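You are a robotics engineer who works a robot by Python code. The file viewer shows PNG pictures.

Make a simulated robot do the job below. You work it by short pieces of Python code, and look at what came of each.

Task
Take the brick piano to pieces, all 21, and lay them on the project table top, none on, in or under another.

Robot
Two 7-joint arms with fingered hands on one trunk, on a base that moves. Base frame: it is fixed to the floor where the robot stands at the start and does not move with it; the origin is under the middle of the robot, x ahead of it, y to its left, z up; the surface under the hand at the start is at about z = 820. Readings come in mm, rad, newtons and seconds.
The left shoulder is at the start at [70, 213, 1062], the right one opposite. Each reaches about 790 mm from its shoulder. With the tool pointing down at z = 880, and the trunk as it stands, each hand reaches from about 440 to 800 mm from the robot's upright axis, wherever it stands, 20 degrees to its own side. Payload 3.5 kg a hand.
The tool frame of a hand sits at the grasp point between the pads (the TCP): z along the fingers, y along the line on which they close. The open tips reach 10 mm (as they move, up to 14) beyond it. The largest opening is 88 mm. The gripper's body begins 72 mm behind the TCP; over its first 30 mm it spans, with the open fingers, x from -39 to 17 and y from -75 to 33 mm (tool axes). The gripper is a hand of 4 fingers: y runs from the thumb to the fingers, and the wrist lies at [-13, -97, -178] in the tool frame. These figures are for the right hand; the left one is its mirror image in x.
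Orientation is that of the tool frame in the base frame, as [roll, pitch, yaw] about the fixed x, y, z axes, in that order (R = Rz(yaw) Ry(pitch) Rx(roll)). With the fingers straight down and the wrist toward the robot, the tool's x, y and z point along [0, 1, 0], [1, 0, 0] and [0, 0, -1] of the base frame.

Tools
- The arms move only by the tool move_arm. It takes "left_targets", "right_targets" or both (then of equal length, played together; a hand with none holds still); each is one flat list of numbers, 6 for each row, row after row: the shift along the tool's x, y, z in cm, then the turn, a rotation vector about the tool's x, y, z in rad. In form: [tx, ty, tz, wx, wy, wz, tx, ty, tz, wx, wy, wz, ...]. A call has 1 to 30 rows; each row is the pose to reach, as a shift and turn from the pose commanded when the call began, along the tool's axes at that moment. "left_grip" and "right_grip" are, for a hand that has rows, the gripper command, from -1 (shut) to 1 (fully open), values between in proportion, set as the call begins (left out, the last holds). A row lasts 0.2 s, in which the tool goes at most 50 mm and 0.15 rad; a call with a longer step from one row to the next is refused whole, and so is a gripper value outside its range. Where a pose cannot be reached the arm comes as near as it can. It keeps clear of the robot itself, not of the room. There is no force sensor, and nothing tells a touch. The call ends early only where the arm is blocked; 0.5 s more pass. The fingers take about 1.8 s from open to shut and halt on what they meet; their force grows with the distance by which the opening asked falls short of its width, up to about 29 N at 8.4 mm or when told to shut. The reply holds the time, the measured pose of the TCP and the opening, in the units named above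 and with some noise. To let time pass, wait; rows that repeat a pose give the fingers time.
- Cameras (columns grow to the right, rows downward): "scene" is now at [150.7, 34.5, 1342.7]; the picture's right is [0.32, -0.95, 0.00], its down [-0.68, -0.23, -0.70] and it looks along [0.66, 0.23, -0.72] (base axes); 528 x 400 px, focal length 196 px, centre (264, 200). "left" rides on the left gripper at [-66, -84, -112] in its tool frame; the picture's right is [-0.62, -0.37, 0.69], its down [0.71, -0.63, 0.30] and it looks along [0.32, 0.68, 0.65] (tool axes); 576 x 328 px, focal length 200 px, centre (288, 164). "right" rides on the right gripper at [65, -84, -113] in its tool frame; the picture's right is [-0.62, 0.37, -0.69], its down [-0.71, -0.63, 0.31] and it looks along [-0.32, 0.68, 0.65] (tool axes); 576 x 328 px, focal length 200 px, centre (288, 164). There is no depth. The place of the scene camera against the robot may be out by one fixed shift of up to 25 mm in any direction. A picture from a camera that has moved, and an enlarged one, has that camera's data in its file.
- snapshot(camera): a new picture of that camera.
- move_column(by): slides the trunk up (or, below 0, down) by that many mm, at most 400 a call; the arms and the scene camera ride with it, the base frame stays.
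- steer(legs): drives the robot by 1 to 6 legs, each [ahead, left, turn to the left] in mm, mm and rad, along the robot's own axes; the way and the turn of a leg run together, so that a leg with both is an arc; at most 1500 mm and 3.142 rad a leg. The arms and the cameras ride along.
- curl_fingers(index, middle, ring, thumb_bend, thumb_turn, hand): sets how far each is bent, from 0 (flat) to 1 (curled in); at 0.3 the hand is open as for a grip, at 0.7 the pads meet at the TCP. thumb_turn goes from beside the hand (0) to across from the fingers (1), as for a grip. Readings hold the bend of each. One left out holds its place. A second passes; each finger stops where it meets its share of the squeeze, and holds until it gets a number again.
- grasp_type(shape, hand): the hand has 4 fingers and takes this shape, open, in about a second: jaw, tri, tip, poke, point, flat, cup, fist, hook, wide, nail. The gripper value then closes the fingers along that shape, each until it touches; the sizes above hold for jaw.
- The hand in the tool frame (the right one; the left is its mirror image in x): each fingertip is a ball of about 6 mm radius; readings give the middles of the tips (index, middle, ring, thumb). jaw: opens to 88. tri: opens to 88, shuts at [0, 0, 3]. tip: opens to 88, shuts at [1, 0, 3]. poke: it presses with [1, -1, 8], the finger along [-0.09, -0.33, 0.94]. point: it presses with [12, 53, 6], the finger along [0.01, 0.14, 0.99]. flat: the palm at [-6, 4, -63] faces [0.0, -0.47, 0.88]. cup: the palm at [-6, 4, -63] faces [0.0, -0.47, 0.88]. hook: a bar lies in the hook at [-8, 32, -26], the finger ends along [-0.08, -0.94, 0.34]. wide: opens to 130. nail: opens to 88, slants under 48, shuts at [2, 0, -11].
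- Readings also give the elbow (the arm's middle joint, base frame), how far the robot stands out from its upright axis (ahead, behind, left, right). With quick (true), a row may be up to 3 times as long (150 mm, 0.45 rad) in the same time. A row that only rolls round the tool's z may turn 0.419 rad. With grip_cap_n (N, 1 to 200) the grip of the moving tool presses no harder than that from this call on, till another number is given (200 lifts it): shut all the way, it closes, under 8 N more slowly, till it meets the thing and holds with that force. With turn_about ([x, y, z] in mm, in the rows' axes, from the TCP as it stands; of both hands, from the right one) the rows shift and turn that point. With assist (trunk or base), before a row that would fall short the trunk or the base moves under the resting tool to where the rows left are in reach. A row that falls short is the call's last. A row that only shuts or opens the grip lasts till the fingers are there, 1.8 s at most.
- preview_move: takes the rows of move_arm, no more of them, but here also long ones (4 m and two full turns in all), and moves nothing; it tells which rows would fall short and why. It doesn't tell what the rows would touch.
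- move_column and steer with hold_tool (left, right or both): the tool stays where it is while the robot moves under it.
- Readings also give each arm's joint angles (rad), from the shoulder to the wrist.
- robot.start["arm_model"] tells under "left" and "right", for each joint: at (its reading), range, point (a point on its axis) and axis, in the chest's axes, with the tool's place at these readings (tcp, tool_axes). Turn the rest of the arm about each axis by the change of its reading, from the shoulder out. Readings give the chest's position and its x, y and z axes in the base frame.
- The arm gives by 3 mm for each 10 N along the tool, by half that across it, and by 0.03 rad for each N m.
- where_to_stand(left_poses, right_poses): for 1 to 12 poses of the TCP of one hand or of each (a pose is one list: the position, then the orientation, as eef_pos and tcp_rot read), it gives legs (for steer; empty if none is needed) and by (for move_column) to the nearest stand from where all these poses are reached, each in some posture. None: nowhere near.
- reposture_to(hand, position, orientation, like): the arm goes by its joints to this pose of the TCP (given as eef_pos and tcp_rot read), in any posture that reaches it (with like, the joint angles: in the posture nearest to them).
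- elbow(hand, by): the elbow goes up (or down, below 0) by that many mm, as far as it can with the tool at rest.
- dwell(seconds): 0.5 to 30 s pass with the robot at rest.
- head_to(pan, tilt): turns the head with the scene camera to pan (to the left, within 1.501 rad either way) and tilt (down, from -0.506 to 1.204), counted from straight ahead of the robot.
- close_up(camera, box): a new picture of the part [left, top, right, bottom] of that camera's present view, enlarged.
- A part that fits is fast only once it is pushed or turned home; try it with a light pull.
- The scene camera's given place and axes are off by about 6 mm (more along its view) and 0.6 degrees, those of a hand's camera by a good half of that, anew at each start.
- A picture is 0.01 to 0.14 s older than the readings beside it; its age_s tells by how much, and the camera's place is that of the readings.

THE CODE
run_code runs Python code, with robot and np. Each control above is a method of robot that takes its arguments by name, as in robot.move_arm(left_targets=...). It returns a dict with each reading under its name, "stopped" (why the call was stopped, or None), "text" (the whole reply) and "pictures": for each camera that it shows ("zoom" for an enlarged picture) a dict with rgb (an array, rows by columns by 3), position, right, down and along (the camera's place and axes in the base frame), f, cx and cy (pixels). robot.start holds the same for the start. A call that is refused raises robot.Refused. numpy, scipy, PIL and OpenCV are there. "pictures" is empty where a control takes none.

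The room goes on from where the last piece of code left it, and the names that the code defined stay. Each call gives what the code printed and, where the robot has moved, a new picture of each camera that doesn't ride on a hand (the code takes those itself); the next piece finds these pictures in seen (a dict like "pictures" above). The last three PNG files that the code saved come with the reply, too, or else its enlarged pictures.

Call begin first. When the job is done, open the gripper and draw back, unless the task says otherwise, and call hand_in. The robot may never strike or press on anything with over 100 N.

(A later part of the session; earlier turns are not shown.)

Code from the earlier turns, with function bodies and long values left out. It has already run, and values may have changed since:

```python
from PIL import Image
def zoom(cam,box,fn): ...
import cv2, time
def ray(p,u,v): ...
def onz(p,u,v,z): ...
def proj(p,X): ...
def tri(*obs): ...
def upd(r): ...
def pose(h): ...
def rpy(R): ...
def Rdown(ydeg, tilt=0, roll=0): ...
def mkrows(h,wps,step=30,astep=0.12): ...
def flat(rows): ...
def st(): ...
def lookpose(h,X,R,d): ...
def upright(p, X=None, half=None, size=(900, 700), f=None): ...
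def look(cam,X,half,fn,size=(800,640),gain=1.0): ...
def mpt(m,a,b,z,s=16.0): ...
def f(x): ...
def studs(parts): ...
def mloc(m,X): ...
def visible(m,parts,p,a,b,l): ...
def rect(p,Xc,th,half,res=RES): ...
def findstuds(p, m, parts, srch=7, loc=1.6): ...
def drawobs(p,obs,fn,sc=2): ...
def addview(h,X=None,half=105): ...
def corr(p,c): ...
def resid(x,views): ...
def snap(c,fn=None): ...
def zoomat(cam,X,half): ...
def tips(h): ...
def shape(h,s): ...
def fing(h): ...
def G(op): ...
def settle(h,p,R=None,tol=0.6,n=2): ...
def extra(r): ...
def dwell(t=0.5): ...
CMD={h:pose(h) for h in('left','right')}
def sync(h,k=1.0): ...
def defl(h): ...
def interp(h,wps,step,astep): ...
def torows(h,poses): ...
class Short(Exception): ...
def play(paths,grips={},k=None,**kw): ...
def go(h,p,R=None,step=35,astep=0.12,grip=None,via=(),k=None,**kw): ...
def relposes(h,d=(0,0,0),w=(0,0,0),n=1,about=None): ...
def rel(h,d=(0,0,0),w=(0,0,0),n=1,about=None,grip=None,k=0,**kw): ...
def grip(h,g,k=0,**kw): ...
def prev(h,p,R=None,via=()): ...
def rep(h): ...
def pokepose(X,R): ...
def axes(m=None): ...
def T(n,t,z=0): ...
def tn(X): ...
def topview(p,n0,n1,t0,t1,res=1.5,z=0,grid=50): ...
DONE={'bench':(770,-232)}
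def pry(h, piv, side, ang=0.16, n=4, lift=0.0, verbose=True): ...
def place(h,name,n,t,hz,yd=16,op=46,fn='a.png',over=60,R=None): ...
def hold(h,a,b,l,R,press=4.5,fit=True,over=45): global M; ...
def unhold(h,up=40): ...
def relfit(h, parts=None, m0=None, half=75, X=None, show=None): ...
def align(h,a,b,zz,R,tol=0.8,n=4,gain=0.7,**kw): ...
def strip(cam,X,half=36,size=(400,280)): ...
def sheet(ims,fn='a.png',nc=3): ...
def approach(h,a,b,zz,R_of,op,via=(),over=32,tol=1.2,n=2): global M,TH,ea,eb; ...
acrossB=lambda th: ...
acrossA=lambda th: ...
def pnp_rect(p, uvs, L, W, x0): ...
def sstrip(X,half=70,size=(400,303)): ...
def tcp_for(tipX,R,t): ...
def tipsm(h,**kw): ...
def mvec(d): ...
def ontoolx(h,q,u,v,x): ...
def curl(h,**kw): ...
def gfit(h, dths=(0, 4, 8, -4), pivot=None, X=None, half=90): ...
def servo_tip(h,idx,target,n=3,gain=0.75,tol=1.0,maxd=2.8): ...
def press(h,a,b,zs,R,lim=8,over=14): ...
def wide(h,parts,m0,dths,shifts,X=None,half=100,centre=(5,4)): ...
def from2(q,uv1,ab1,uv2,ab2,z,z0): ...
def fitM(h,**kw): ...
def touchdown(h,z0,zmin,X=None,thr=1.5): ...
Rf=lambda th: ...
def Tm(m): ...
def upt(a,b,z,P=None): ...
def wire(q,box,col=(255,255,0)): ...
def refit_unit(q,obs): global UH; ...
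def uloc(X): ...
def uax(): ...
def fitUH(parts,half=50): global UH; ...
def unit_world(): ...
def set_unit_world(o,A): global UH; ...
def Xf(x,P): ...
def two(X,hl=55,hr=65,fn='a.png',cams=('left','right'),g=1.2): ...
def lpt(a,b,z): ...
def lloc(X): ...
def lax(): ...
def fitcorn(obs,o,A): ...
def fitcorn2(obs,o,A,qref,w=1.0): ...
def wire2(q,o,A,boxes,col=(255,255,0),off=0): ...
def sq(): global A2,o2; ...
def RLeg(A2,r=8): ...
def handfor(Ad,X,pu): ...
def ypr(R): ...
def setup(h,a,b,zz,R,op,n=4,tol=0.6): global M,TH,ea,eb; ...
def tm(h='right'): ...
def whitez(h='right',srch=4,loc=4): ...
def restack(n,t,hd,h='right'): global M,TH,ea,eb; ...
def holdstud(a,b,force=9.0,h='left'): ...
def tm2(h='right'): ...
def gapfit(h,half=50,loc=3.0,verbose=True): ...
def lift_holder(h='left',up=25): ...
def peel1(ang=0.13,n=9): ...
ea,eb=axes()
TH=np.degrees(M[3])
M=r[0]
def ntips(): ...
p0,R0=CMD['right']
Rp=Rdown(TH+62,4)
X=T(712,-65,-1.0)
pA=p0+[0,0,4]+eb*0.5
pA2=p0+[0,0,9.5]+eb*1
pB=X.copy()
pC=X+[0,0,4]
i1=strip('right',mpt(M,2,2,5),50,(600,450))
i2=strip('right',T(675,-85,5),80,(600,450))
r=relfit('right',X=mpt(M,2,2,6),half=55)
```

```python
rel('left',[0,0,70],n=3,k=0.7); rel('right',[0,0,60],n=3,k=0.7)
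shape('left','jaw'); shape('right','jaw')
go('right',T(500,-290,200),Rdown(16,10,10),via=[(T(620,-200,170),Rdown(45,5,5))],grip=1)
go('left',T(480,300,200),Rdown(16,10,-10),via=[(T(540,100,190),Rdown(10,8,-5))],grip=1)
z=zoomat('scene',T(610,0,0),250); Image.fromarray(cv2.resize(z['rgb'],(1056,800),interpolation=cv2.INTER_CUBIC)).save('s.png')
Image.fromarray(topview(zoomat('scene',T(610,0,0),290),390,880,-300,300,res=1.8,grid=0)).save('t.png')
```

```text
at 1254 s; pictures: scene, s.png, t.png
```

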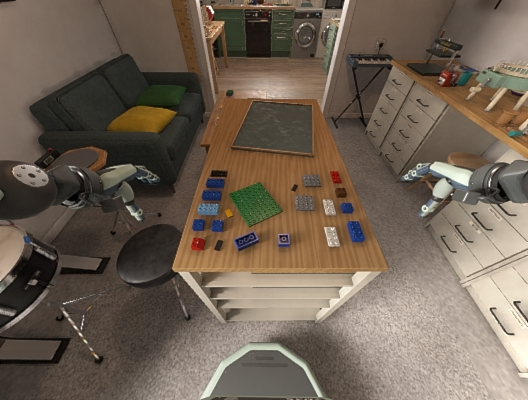

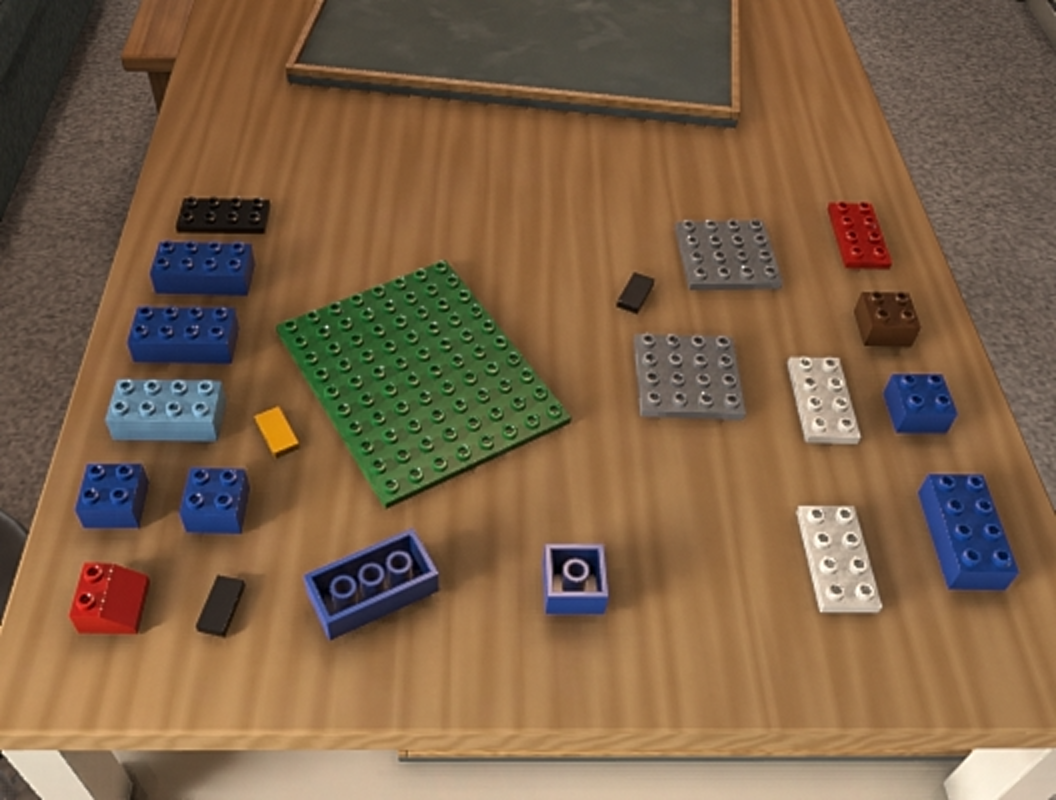

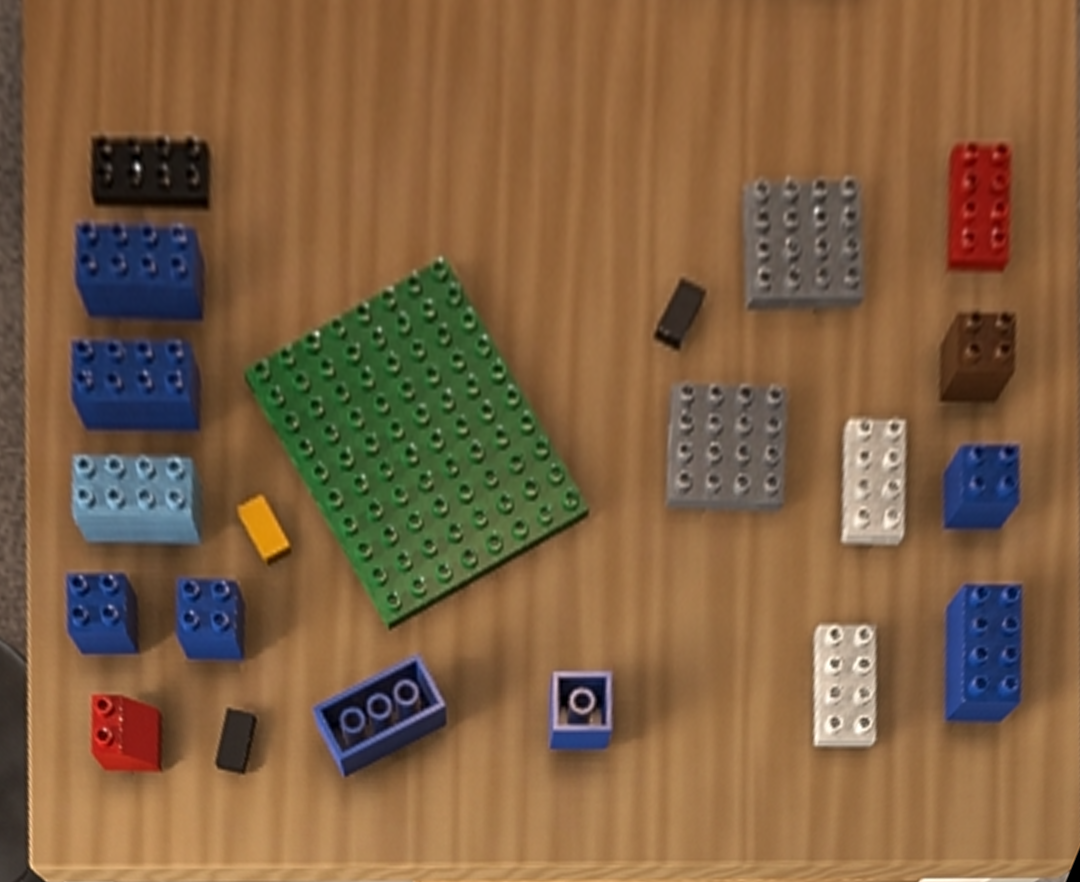

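```python
def z2(X,h): return cv2.resize(zoomat('scene',X,h)['rgb'],(792,600),interpolation=cv2.INTER_CUBIC)
sheet([z2(T(700,190,10),85),z2(T(715,-160,10),85),z2(T(510,175,10),85),z2(T(550,-150,10),105)],'a.png',2)
rep('left'); rep('right')
```

```text
left defl [ 0.03  0.33 -0.51] rot(mrad) [ 0. -1. -2.] open 81.6 tips [[-4.4, 49.0, 2.2], [11.3, 48.5, 4.0], [23.6, 49.9, 0.0], [-0.3, -50.4, 1.0]]
right defl [-0.07 -0.23 -0.15] rot(mrad) [-2.  2. -1.] open 81.8 tips [[4.2, 46.2, 2.3], [-8.8, 50.2, 2.4], [-23.7, 50.6, 0.0], [-0.3, -50.8, 1.0]]
at 1256 s; pictures: a.png
```

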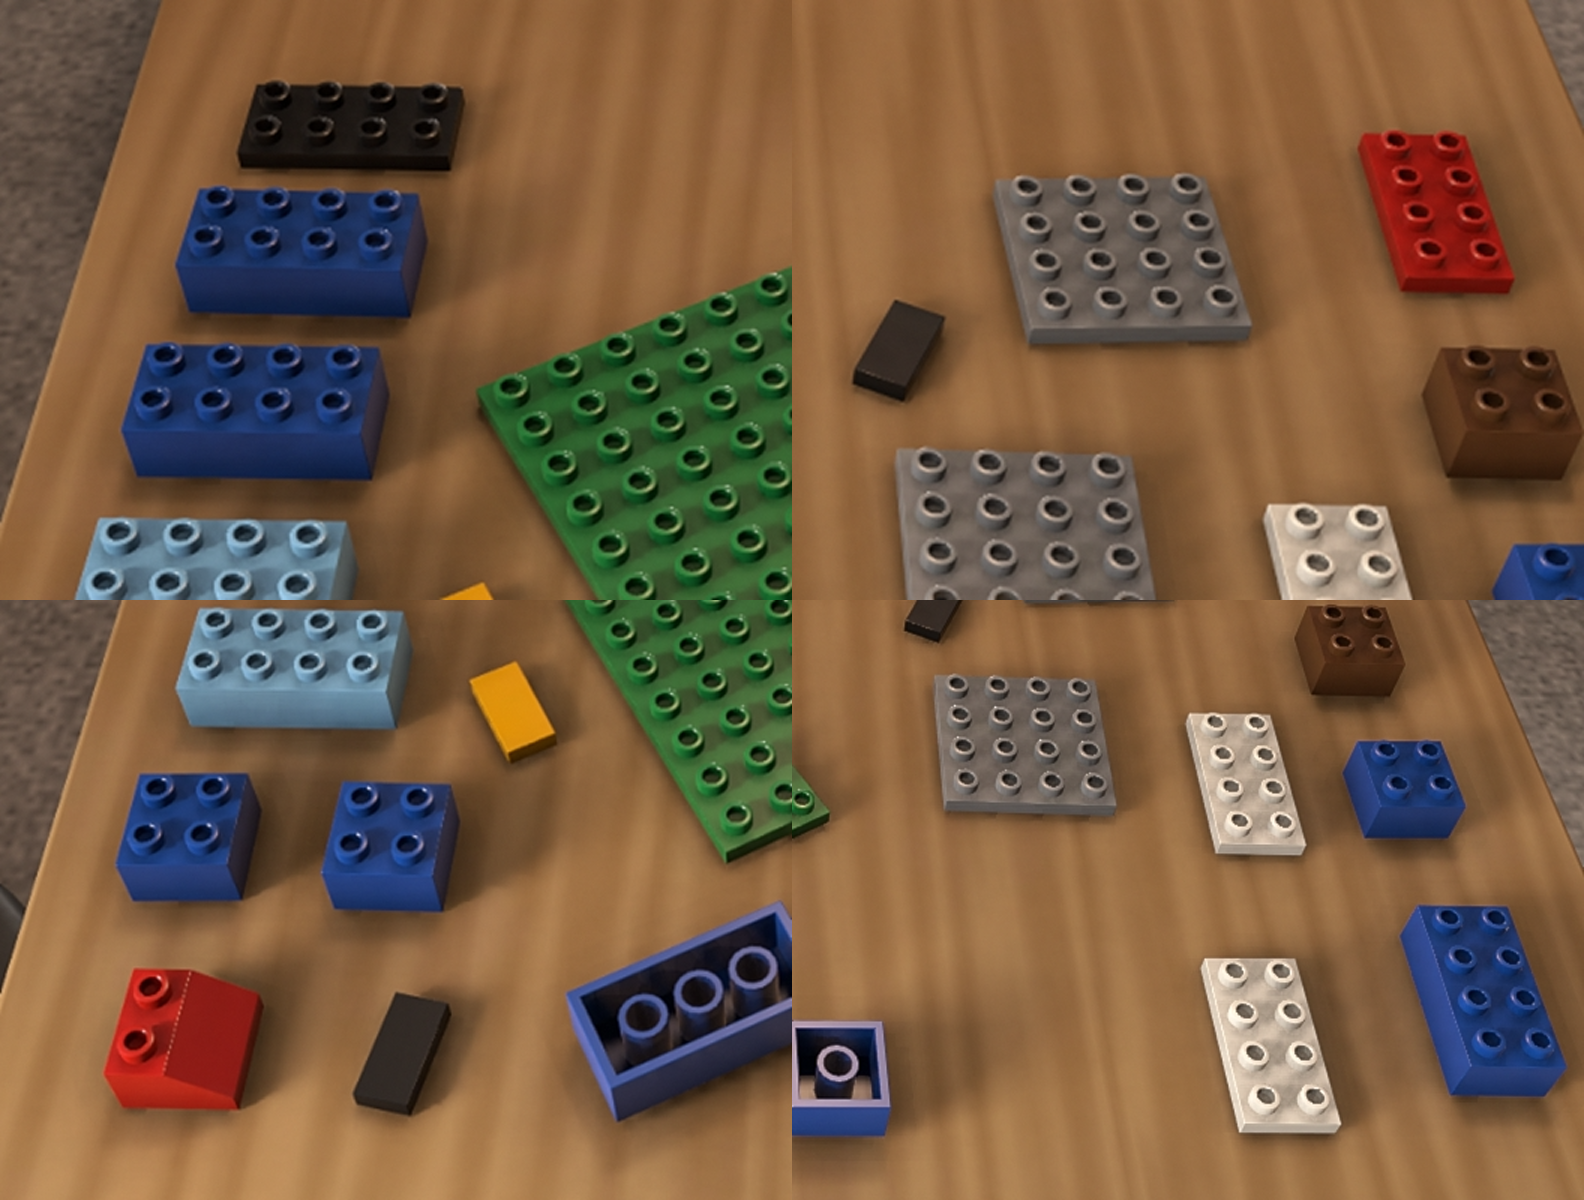

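Request:
hand_in()

```text
Handed in.
```

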